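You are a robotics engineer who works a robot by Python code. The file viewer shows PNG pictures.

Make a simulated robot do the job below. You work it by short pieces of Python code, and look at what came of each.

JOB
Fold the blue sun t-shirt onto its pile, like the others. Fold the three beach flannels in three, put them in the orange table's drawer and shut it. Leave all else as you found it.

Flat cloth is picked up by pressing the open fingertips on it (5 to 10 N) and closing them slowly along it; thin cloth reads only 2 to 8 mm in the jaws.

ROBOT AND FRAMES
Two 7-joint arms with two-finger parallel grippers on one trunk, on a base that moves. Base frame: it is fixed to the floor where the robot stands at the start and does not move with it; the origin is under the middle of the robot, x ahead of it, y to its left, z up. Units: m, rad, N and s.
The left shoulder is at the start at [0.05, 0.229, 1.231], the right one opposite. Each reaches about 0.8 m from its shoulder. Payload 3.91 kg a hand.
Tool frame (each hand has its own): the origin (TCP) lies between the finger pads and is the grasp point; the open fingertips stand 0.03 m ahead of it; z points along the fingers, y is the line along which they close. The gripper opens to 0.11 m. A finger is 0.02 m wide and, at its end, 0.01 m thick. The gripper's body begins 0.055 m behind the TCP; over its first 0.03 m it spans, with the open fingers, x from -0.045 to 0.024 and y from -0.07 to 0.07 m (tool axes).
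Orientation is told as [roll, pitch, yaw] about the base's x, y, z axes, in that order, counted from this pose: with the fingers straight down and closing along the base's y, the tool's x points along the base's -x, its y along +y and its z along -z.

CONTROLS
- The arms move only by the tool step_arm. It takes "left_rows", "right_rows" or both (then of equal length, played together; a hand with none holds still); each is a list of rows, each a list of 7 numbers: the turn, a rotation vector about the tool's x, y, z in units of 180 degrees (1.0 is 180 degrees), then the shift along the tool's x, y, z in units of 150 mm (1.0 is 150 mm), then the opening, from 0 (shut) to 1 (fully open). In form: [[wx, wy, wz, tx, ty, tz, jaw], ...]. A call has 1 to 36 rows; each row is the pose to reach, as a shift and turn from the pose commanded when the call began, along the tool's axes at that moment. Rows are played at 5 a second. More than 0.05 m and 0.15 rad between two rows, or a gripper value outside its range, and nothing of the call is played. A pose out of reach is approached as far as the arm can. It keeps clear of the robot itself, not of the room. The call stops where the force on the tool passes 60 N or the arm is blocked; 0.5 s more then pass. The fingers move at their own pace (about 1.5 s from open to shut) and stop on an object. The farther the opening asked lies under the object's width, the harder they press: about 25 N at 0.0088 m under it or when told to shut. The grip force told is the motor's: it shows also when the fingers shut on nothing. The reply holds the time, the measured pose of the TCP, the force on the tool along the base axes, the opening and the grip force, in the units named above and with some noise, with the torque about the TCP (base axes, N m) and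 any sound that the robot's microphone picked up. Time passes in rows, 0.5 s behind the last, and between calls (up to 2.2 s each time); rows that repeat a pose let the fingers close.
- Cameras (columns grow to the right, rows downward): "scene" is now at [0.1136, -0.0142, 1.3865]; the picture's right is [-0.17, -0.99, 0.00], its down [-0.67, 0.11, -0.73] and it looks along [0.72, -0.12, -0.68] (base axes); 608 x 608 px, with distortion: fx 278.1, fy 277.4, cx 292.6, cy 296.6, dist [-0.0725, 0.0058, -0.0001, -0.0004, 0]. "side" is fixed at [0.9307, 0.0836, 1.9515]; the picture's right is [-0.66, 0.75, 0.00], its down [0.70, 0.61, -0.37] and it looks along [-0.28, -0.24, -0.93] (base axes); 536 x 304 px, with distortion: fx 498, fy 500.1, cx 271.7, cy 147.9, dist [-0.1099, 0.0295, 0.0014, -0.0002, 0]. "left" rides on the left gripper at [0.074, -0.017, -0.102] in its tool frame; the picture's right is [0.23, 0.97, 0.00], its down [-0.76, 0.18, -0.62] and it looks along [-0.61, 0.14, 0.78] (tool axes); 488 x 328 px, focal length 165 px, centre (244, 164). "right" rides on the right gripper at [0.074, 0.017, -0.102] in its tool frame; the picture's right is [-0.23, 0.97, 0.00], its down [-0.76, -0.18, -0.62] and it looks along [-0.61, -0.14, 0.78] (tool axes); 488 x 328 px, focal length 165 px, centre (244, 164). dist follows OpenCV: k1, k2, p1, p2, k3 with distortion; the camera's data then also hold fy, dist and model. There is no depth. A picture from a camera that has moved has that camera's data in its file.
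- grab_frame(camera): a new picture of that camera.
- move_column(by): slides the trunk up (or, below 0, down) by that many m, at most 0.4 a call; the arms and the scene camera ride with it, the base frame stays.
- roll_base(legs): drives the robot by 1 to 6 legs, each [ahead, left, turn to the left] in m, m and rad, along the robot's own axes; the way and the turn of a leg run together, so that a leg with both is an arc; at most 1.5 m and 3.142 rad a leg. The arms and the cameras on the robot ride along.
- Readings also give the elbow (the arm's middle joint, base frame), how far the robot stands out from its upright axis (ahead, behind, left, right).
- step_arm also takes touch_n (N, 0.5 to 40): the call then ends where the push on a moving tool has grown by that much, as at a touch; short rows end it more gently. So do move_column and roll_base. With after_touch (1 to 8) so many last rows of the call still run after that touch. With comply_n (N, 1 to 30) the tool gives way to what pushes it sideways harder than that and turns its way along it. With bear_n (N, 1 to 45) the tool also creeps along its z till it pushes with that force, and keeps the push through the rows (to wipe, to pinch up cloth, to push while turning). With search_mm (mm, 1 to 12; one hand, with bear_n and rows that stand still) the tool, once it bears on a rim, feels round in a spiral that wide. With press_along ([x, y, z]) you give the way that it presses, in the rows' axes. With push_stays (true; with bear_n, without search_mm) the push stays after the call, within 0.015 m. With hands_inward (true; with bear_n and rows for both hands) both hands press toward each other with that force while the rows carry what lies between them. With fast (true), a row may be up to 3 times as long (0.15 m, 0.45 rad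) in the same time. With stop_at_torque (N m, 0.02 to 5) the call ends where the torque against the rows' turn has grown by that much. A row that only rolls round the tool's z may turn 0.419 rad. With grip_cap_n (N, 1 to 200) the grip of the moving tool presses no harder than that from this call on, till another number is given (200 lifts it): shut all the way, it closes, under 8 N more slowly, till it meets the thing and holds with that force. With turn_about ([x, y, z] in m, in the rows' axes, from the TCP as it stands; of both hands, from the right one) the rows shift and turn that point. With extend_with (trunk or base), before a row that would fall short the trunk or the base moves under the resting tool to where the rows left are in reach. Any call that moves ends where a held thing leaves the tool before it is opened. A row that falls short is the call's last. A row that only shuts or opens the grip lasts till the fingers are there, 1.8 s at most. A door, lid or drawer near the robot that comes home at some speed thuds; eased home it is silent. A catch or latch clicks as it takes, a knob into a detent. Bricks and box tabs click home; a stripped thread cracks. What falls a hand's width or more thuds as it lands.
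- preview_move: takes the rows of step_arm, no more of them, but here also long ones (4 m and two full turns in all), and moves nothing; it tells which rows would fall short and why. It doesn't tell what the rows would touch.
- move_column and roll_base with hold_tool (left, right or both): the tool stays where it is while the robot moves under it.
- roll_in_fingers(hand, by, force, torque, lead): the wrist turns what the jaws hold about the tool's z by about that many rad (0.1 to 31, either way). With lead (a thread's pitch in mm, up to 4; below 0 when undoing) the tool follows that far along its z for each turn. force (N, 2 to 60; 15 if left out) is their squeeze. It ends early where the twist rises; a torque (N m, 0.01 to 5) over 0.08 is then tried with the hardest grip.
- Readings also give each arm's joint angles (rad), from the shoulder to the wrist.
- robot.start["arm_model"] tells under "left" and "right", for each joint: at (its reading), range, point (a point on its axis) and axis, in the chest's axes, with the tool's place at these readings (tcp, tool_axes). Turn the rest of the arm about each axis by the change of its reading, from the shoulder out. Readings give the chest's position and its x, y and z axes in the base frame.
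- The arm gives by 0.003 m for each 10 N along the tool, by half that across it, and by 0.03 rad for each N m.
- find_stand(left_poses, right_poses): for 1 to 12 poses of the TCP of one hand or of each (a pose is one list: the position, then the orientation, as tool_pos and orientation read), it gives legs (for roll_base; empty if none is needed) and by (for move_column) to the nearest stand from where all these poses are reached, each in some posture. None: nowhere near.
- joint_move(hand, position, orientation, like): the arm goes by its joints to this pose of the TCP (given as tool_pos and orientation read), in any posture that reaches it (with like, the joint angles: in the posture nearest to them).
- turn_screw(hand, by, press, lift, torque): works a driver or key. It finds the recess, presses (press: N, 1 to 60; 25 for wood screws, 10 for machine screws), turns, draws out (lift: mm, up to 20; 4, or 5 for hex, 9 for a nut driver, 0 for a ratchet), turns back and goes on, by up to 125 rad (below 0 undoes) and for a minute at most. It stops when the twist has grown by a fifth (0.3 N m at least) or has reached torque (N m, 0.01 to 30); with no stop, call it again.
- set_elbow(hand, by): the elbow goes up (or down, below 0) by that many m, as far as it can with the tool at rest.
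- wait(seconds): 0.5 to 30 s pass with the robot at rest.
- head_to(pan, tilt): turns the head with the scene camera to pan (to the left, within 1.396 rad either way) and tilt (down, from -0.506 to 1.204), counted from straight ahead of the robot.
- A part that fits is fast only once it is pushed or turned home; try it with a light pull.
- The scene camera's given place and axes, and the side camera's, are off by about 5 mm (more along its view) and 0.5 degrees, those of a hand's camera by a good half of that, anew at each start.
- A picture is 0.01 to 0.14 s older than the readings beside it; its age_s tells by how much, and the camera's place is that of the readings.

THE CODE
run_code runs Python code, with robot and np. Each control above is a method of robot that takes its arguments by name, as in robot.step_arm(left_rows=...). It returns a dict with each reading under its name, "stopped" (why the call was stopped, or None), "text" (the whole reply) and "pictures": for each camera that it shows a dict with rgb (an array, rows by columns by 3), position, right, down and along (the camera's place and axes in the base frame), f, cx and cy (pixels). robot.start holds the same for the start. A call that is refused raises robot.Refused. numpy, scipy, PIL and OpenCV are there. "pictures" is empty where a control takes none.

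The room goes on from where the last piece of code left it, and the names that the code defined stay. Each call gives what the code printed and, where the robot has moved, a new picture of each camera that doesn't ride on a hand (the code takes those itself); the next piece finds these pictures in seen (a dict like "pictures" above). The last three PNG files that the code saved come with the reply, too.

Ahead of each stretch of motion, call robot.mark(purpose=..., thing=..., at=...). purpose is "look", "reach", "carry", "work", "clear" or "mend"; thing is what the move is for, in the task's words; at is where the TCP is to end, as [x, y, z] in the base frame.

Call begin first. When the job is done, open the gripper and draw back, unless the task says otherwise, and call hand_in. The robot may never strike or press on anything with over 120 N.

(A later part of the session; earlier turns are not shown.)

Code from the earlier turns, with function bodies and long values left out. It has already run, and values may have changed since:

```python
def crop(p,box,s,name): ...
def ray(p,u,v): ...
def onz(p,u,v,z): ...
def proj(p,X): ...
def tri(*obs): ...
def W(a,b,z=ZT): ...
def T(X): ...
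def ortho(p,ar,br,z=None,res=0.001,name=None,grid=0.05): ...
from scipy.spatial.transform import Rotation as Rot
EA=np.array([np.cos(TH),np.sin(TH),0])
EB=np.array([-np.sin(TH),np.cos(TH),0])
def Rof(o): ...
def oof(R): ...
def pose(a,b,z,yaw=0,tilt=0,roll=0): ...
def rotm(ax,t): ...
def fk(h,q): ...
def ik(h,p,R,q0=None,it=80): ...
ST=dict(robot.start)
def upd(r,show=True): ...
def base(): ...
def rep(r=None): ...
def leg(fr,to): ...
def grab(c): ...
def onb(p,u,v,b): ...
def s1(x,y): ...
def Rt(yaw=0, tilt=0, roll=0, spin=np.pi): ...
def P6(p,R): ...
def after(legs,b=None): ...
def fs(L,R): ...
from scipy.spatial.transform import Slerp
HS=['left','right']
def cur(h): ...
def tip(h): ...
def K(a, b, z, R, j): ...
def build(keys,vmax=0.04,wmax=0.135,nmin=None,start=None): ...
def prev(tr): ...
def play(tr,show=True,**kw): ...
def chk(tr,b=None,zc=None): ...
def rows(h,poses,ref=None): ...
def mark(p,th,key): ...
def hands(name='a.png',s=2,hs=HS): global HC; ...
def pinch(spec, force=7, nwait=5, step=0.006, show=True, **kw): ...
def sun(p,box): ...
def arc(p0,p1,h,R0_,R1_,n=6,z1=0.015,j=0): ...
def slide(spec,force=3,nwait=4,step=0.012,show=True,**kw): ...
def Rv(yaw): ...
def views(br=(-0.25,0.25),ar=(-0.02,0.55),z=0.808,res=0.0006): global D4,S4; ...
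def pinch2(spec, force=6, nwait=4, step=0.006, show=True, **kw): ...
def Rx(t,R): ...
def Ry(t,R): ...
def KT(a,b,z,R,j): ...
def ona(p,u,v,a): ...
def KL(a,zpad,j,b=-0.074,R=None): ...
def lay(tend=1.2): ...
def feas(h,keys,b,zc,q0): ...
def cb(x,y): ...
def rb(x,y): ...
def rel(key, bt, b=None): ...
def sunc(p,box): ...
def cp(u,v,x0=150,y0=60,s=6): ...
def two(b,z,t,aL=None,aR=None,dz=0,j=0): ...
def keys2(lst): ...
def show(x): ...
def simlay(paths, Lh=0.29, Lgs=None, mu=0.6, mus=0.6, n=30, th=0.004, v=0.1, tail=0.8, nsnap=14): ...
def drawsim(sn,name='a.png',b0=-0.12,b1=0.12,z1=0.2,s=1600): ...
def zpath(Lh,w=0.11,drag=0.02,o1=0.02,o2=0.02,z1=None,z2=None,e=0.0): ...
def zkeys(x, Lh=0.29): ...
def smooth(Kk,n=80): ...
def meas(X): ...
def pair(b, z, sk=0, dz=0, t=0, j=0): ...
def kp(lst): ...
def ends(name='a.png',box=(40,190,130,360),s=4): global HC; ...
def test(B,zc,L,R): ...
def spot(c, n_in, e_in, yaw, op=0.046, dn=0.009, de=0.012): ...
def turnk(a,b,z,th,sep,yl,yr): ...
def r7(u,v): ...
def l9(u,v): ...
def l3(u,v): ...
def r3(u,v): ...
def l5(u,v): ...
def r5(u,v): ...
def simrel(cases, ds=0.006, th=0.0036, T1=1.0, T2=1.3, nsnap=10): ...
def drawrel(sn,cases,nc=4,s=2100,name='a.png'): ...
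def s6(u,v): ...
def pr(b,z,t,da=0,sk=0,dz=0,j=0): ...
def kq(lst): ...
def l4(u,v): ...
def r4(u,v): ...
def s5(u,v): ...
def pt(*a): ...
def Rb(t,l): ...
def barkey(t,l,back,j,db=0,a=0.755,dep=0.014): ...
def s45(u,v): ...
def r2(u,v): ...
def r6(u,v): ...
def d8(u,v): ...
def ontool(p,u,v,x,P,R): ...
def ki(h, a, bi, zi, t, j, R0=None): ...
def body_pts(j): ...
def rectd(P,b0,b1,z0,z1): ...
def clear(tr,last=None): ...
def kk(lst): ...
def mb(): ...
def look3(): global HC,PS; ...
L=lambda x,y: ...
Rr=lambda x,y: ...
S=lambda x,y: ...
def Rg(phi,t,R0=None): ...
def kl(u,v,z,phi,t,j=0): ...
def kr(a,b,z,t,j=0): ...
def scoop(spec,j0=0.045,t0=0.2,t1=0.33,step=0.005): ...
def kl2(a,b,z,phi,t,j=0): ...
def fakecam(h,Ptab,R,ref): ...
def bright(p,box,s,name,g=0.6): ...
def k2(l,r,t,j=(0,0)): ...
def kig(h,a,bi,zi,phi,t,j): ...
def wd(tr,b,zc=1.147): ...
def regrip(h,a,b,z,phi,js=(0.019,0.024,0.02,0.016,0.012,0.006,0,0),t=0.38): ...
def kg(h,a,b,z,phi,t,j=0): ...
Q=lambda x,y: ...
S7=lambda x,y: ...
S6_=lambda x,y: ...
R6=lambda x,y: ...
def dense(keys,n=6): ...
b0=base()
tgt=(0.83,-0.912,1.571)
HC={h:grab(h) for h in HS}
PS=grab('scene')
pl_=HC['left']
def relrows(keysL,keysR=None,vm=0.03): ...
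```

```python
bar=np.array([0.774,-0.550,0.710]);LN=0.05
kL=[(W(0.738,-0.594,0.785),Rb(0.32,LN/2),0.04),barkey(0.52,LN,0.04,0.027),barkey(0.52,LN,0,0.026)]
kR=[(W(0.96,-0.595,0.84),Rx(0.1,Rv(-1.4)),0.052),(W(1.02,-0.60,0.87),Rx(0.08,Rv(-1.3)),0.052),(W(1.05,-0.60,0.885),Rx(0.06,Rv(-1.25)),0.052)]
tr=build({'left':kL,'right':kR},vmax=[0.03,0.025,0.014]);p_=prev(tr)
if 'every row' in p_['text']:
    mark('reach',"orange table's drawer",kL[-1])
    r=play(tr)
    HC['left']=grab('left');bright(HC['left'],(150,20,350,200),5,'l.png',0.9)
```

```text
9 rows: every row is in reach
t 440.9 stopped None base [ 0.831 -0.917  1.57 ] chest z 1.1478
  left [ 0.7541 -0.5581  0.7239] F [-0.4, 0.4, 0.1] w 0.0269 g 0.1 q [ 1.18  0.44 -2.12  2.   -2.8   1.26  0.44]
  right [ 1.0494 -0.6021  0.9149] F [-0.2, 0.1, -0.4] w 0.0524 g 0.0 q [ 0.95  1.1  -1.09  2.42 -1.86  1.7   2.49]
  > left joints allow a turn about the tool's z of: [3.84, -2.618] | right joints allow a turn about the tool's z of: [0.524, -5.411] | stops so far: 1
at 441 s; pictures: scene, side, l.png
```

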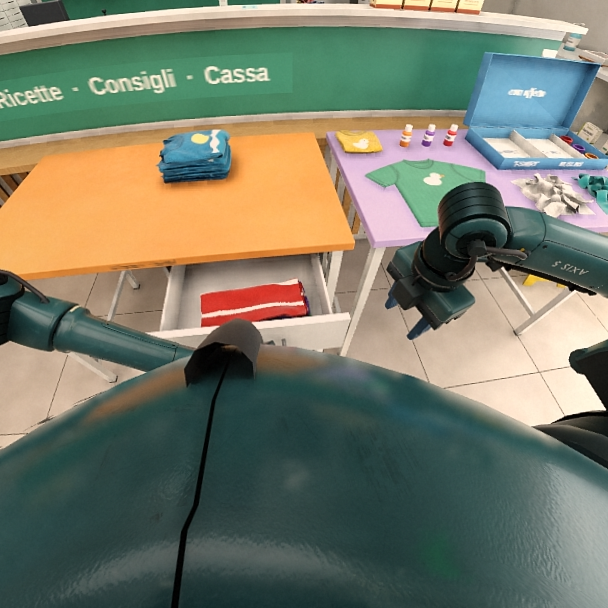

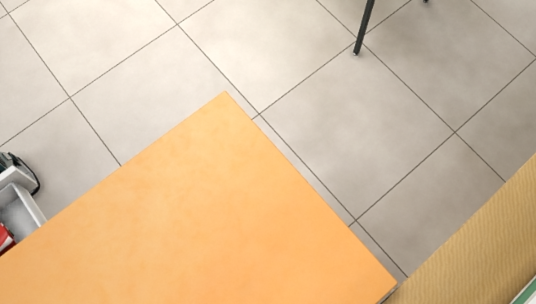

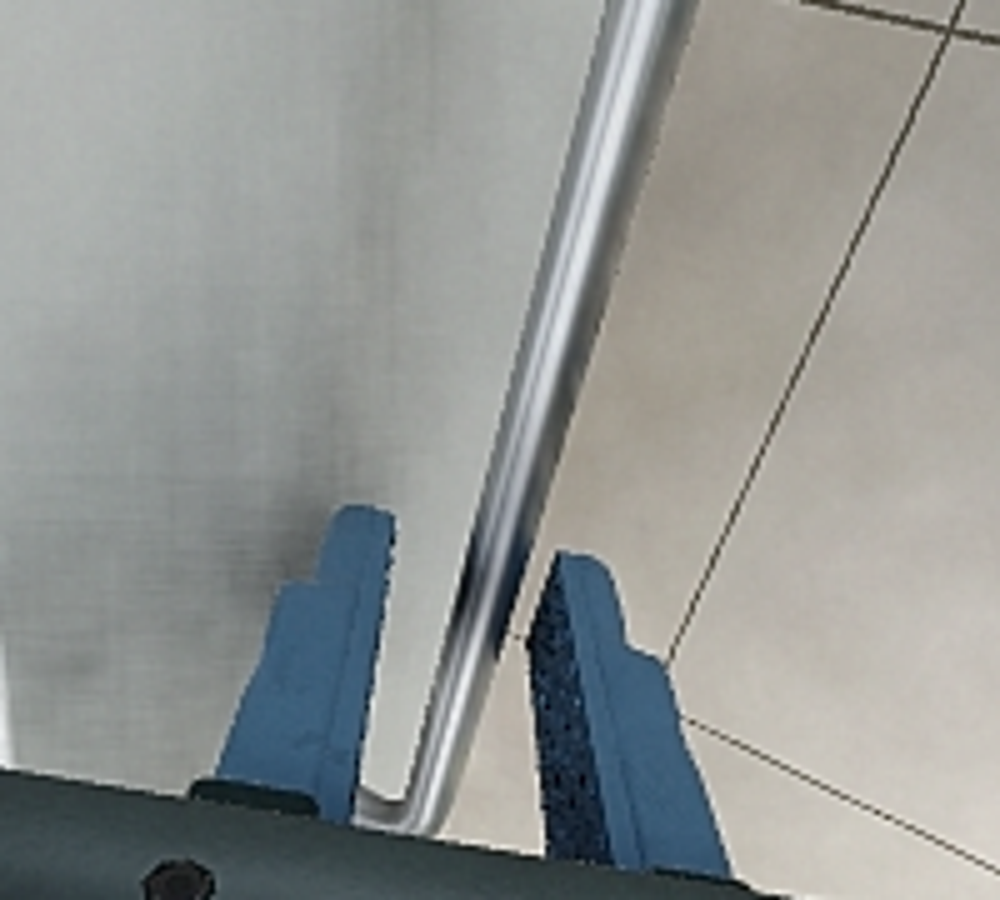

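```python
PS=grab('scene');crop(PS,(150,240,370,350),4.5,'s0.png')
P,R=cur('left')
k=lambda t,db:barkey(t,LN,0,0,db=db)
grip={'left':[(P,R,0.0),(P,R,0.0)]}
push=build({'left':[k(0.53,0.012),k(0.66,0.10),k(0.795,0.19),k(0.81,0.2)]},vmax=[0.006,0.02,0.02,0.005],start={'left':(P,R,0)})
al={'left':grip['left']+push['left']};p_=prev(al)
if 'every row' in p_['text']:
    robot.mark(purpose='reach',thing="orange table's drawer",at=[float(x) for x in P])
    r=play(grip)
    if 0.005<ST['left_width']<0.014 and not r['stopped']:
        mark('work',"orange table's drawer",k(0.82,0.22))
        r=play(push,comply_n=10)
    HC['left']=grab('left');bright(HC['left'],(0,0,488,328),2,'l.png',0.9)
```

```text
17 rows: every row is in reach
t 441.9 stopped None base [ 0.831 -0.917  1.57 ] chest z 1.1478
  left [ 0.7541 -0.5597  0.723 ] F [-0.8, -2.5, 0.2] w 0.0099 g 24.3 q [ 1.17  0.44 -2.12  2.   -2.8   1.26  0.45]
  right [ 1.0493 -0.6021  0.915 ] F [0.0, 0.3, -0.4] w 0.0524 g 0.0 q [ 0.96  1.1  -1.09  2.42 -1.86  1.7   2.49]
  > left joints allow a turn about the tool's z of: [3.84, -2.618] | stops so far: 1
t 445.3 stopped None base [ 0.831 -0.917  1.57 ] chest z 1.1476
  left [ 0.7546 -0.367   0.7186] F [-3.8, -11.7, 0.1] w 0.0099 g 25.1 q [ 1.26  0.28 -2.15  1.42 -2.86  0.91  0.42]
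  right [ 1.0492 -0.6023  0.9151] F [-0.2, 0.2, -0.4] w 0.0524 g 0.0 q [ 0.96  1.1  -1.09  2.42 -1.86  1.7   2.49]
  > left joints allow a turn about the tool's z of: [3.665, -2.443] | stops so far: 1
at 445 s; pictures: scene, side, s0.png, l.png
```

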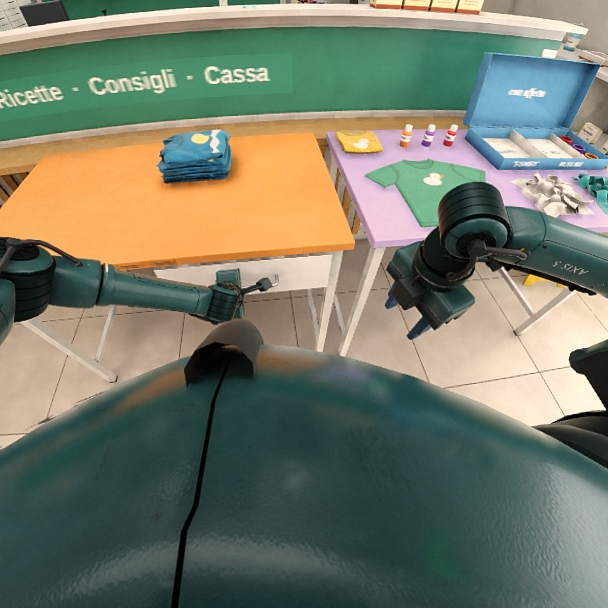

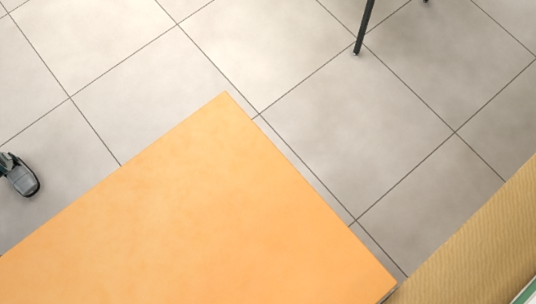

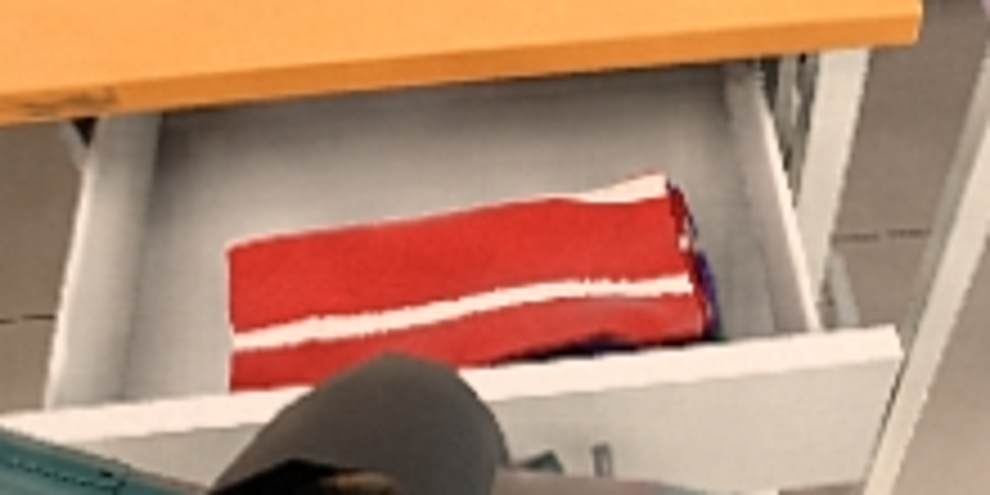

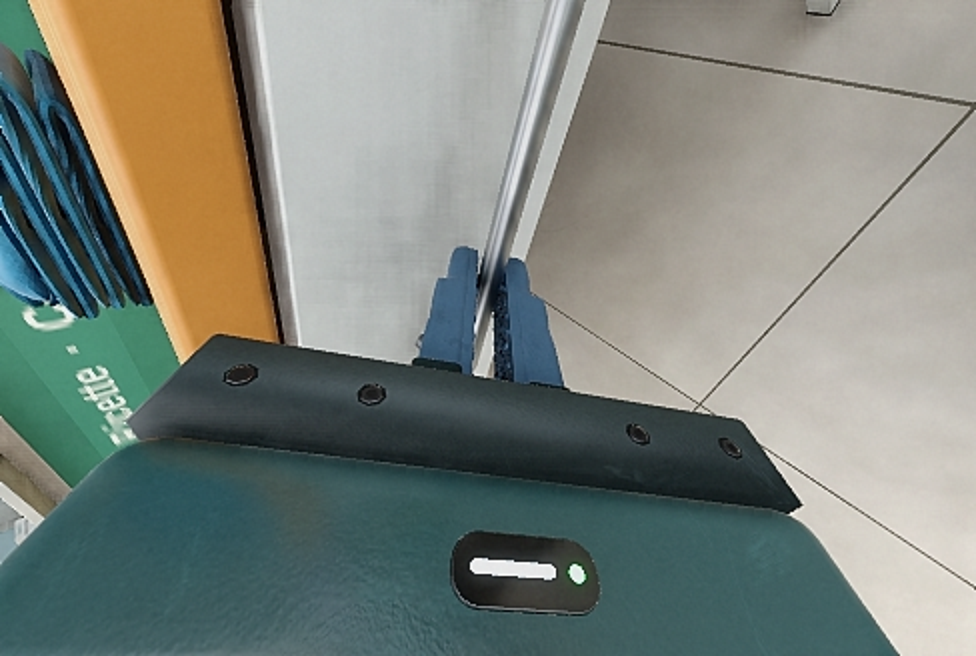

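```python
P,R=cur('left')
tr={'left':[(P+EB*0.004*i,R,0) for i in range(1,10)]}
p_=prev(tr)
if 'every row' in p_['text']:
    robot.mark(purpose='work',thing="orange table's drawer",at=[float(x) for x in P+EB*0.026])
    r=play(tr,touch_n=10)
    print(r['text'])
    P,R=cur('left');print('bar',T(P+R[:,2]*0.016).round(4))
    HC['left']=grab('left');bright(HC['left'],(0,0,488,328),2,'l.png',0.9)
```

```text
9 rows: every row is in reach
t 447.7 stopped stopped in row 9 (left hand): the force on the tool changed by as much as was asked; the commanded pose now lies on the row's line, as far along as the tool got base [ 0.831 -0.917  1.57 ] chest z 1.1472
  left [ 0.7549 -0.3422  0.7178] F [-2.7, -2.7, 3.7] w 0.0099 g 25.5 q [ 1.31  0.22 -2.22  1.31 -2.79  0.81  0.43]
  right [ 1.0493 -0.6021  0.9145] F [-0.1, 0.1, -0.2] w 0.0524 g 0.1 q [ 0.95  1.1  -1.09  2.42 -1.86  1.7   2.49]
  > left joints allow a turn about the tool's z of: [3.665, -2.793] | heard: thud | stops so far: 1 | stopped in row 9 (left hand): the force on the tool changed by as much as was asked; the commanded pose now lies on the row's line, as far along as the tool got
time: 447.7
left_tool_pos: [1.289, -0.5561, 0.7178]
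left_orientation: [-0.785, 0.04, 2.951]
left_ft_force: [-2.7, -2.7, 3.7]
left_wrist_torque: [-0.12, -0.16, 0.08]
left_width: 0.0099
left_finger_force: 25.5
left_joint angles: [1.307, 0.225, -2.22, 1.314, -2.787, 0.81, 0.431]
left_elbow: [1.0461, -0.7471, 1.0561]
right_tool_pos: [1.5376, -0.86, 0.9145]
right_orientation: [-0.058, 0.014, -2.985]
right_ft_force: [-0.1, 0.1, -0.2]
right_wrist_torque: [-0.01, -0.02, 0.0]
right_width: 0.0524
right_finger_force: 0.1
right_joint angles: [0.953, 1.096, -1.086, 2.423, -1.861, 1.698, 2.487]
right_elbow: [1.79, -1.028, 1.0639]
left joints allow a turn about the tool's z of: [3.665, -2.793]
trunk travel left (down, up): [-0.367, 0.136]
robot x, y, heading: [1.2717, -1.1353, 1.408]
stands out: [0.6, 0.3, 0.36, 0.56]
chest position: [1.2704, -1.1306, 1.1472]
chest axes: [[0.1599, 0.9871, 0.0005], [-0.9871, 0.1599, -0.0001], [-0.0002, -0.0005, 1.0]]
head pan, tilt: [-0.12, 0.949]
heard: thud
stops so far: 1
stopped in row 9 (left hand): the force on the tool changed by as much as was asked; the commanded pose now lies on the row's line, as far along as the tool got
bar [ 0.7557 -0.3309  0.7065]
at 448 s; pictures: scene, side, l.png
```

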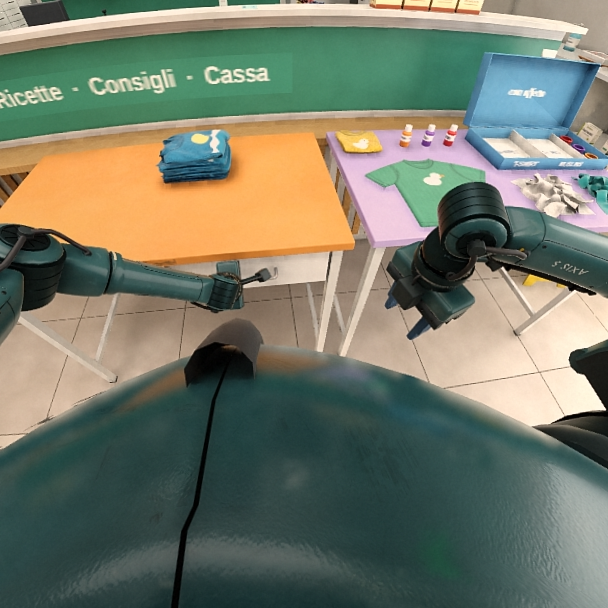

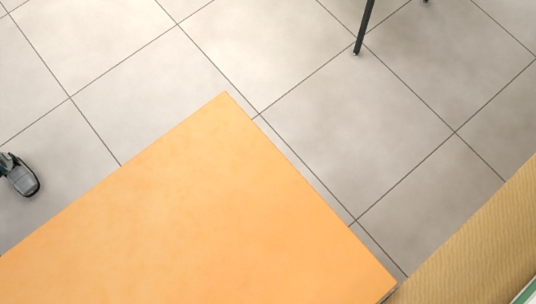

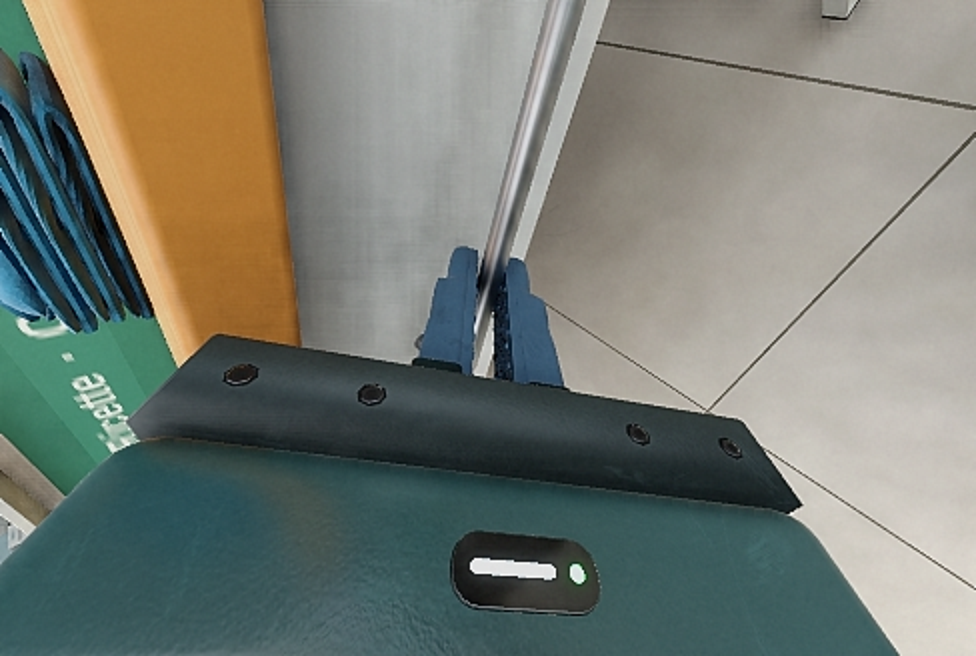

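```python
P,R=cur('left');tp=P+0.03*R[:,2]
kL=[(tp-0.002*R[:,2],R,0.026),(tp-0.045*R[:,2],R,0.03),(W(0.725,-0.46,0.775),Rb(0.5,0.02),0.06),(W(0.67,-0.56,0.85),Rb(0.15,0),0.08)]
tr=build({'left':kL},vmax=[0.01,0.016,0.03,0.03],nmin=[2,3,3,3]);p_=prev(tr)
if 'every row' in p_['text']:
    mark('clear',"orange table's drawer",kL[-1])
    r=play(tr)
    hands('h.png',2)
    PS=grab('scene');crop(PS,(60,110,420,400),2.8,'s.png')
```

```text
14 rows: every row is in reach
t 451.4 stopped None base [ 0.831 -0.917  1.57 ] chest z 1.1484
  left [ 0.6696 -0.5647  0.8798] F [-0.4, 0.3, -0.3] w 0.0802 g 0.0 q [ 1.8   0.76 -2.14  2.28 -1.88  1.14 -0.  ]
  right [ 1.0493 -0.6019  0.9151] F [-0.2, 0.1, -0.4] w 0.0524 g 0.0 q [ 0.95  1.1  -1.09  2.42 -1.86  1.7   2.49]
  > left joints allow a turn about the tool's z of: [3.142, -3.142] | stops so far: 1
at 451 s; pictures: scene, side, h.png, s.png
```

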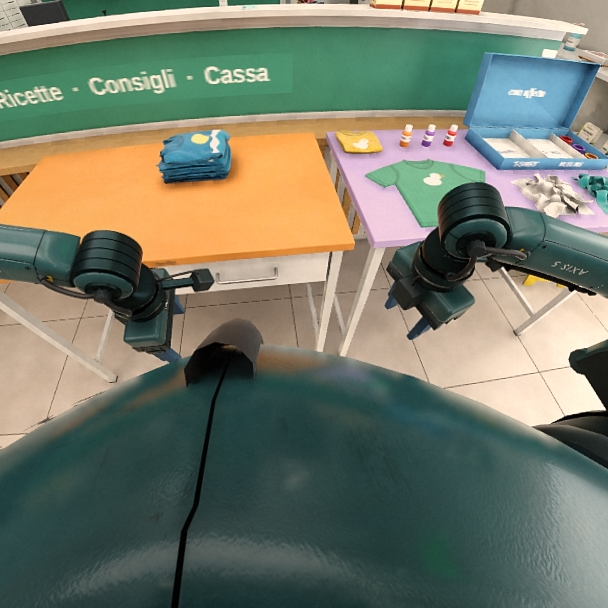

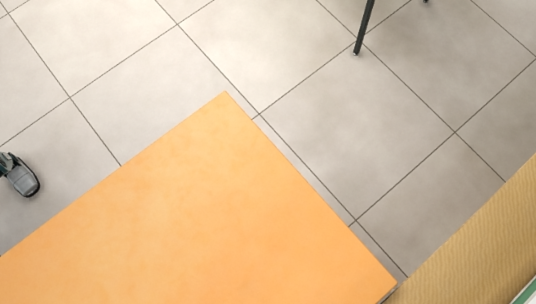

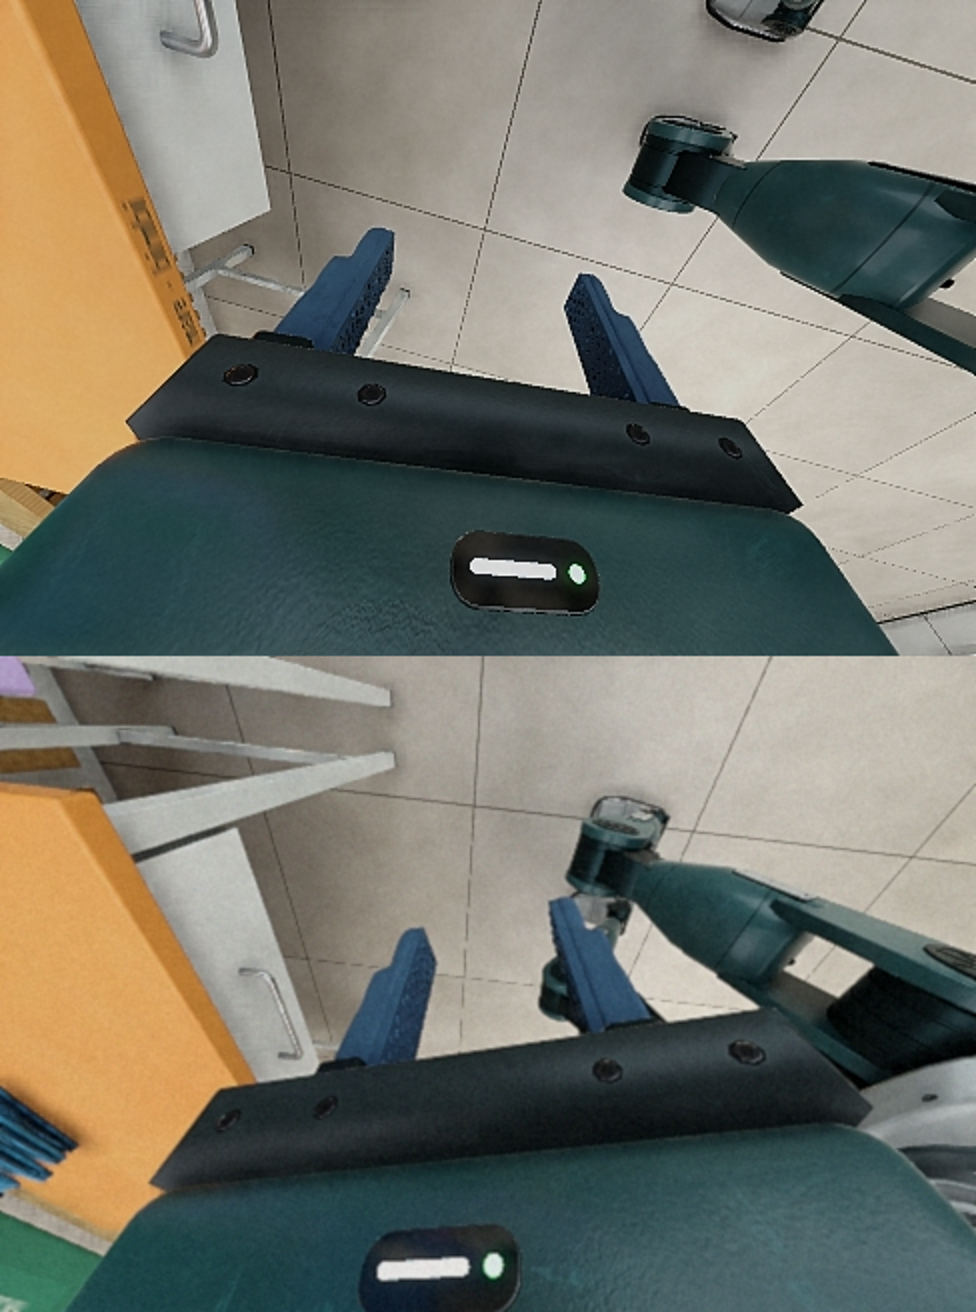

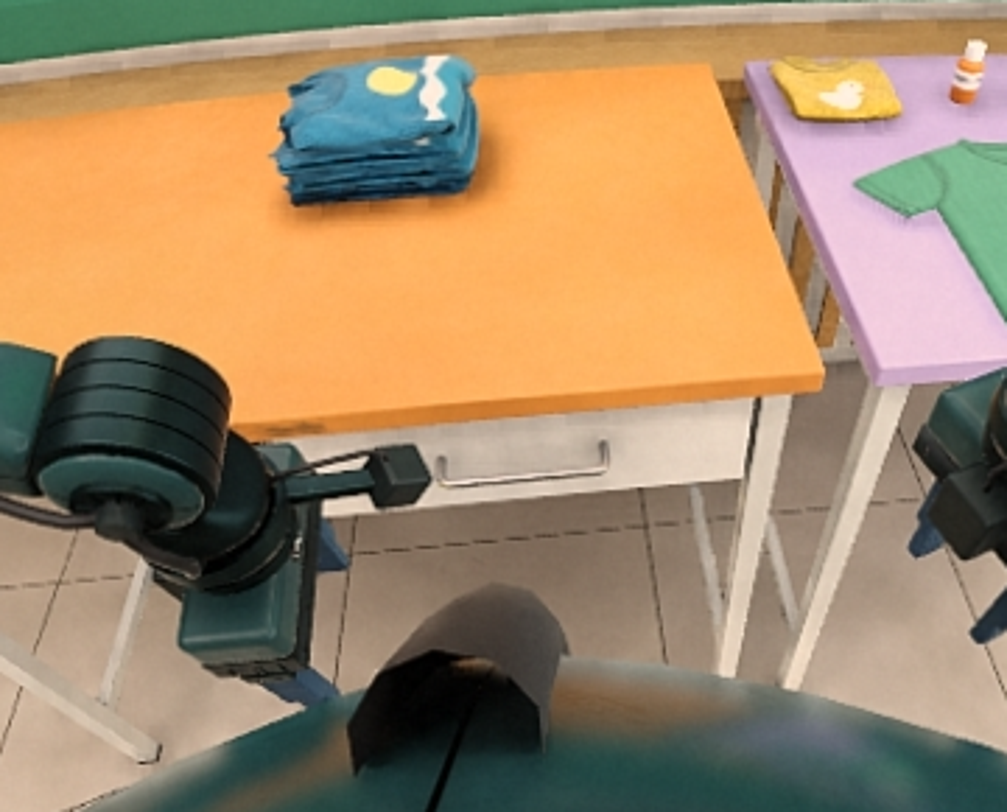

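```python
S=lambda x,y:(PS,60+x/2.8,110+y/2.8)
print('handle left corner',pt((HC['left'],208/2,50/2),S(443,482)))
print('post foot',pt((HC['left'],165/2,38/2),S(440,459)))
print('panel bottom-left (z .635?)',[T(onz(HC['left'],270/2,210/2,z)).round(3) for z in(0.63,0.64,0.65)])
print('bar by left cam',T(onz(HC['left'],204/2,10/2,0.709)).round(4))
print('floor visible to',T(onz(*S(520,497),0.0)).round(2))
crop(PS,(145,120,245,195),9,'s.png')
print(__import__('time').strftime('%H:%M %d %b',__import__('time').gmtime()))
```

```text
handle left corner (array([ 0.7206, -0.4102,  0.8095]), array([0.0011, 0.0011]))
post foot (array([ 0.7192, -0.3889,  0.8104]), array([0.0032, 0.0032]))
panel bottom-left (z .635?) [array([ 0.557, -0.288,  0.63 ]), array([ 0.563, -0.296,  0.64 ]), array([ 0.568, -0.304,  0.65 ])]
bar by left cam [ 0.7295 -0.3281  0.709 ]
floor visible to [0.68 0.21 0.  ]
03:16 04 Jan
at 451 s; pictures: s.png
```

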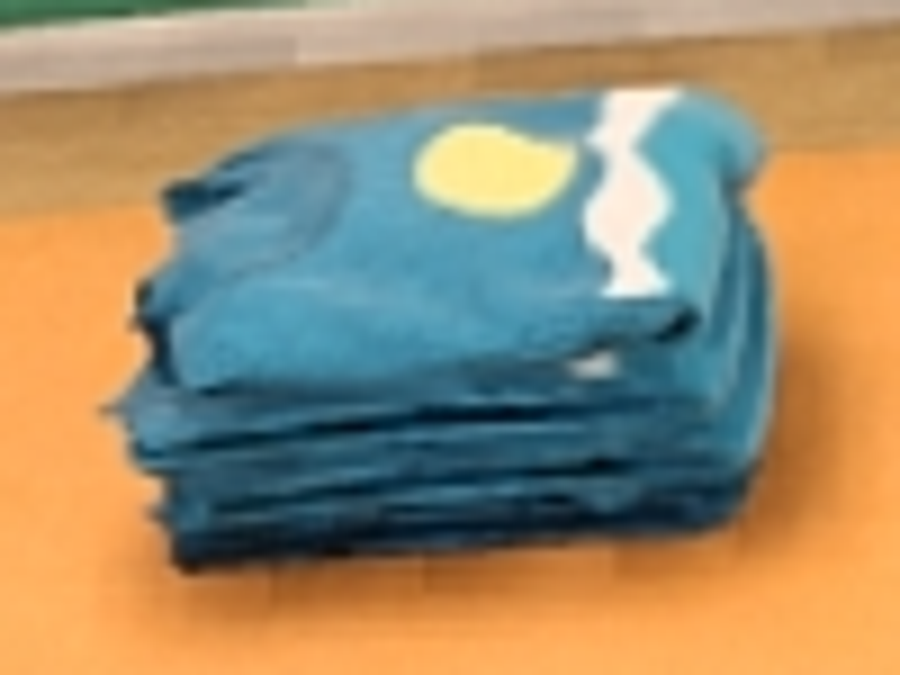

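```python
print('left corner L+R',pt((HC['left'],208/2,50/2),(HC['right'],299/2,(1055-656)/2)))
print('right corner R+scene',pt((HC['right'],266/2,(974-656)/2),S(605,470)))
print('on z=.709: scene',T(onz(*S(525,478),0.709)).round(3),'right',T(onz(HC['right'],283/2,(1012-656)/2,0.709)).round(3))
```

```text
left corner L+R (array([ 0.7086, -0.3331,  0.7143]), array([0.0031, 0.0031]))
right corner R+scene (array([ 0.8506, -0.3242,  0.7008]), array([0.0017, 0.0017]))
on z=.709: scene [ 0.774 -0.329  0.709] right [ 0.795 -0.335  0.709]
at 451 s; pictures: none, as the robot has not moved
```

Request:
hand_in()

```text
Handed in.
```

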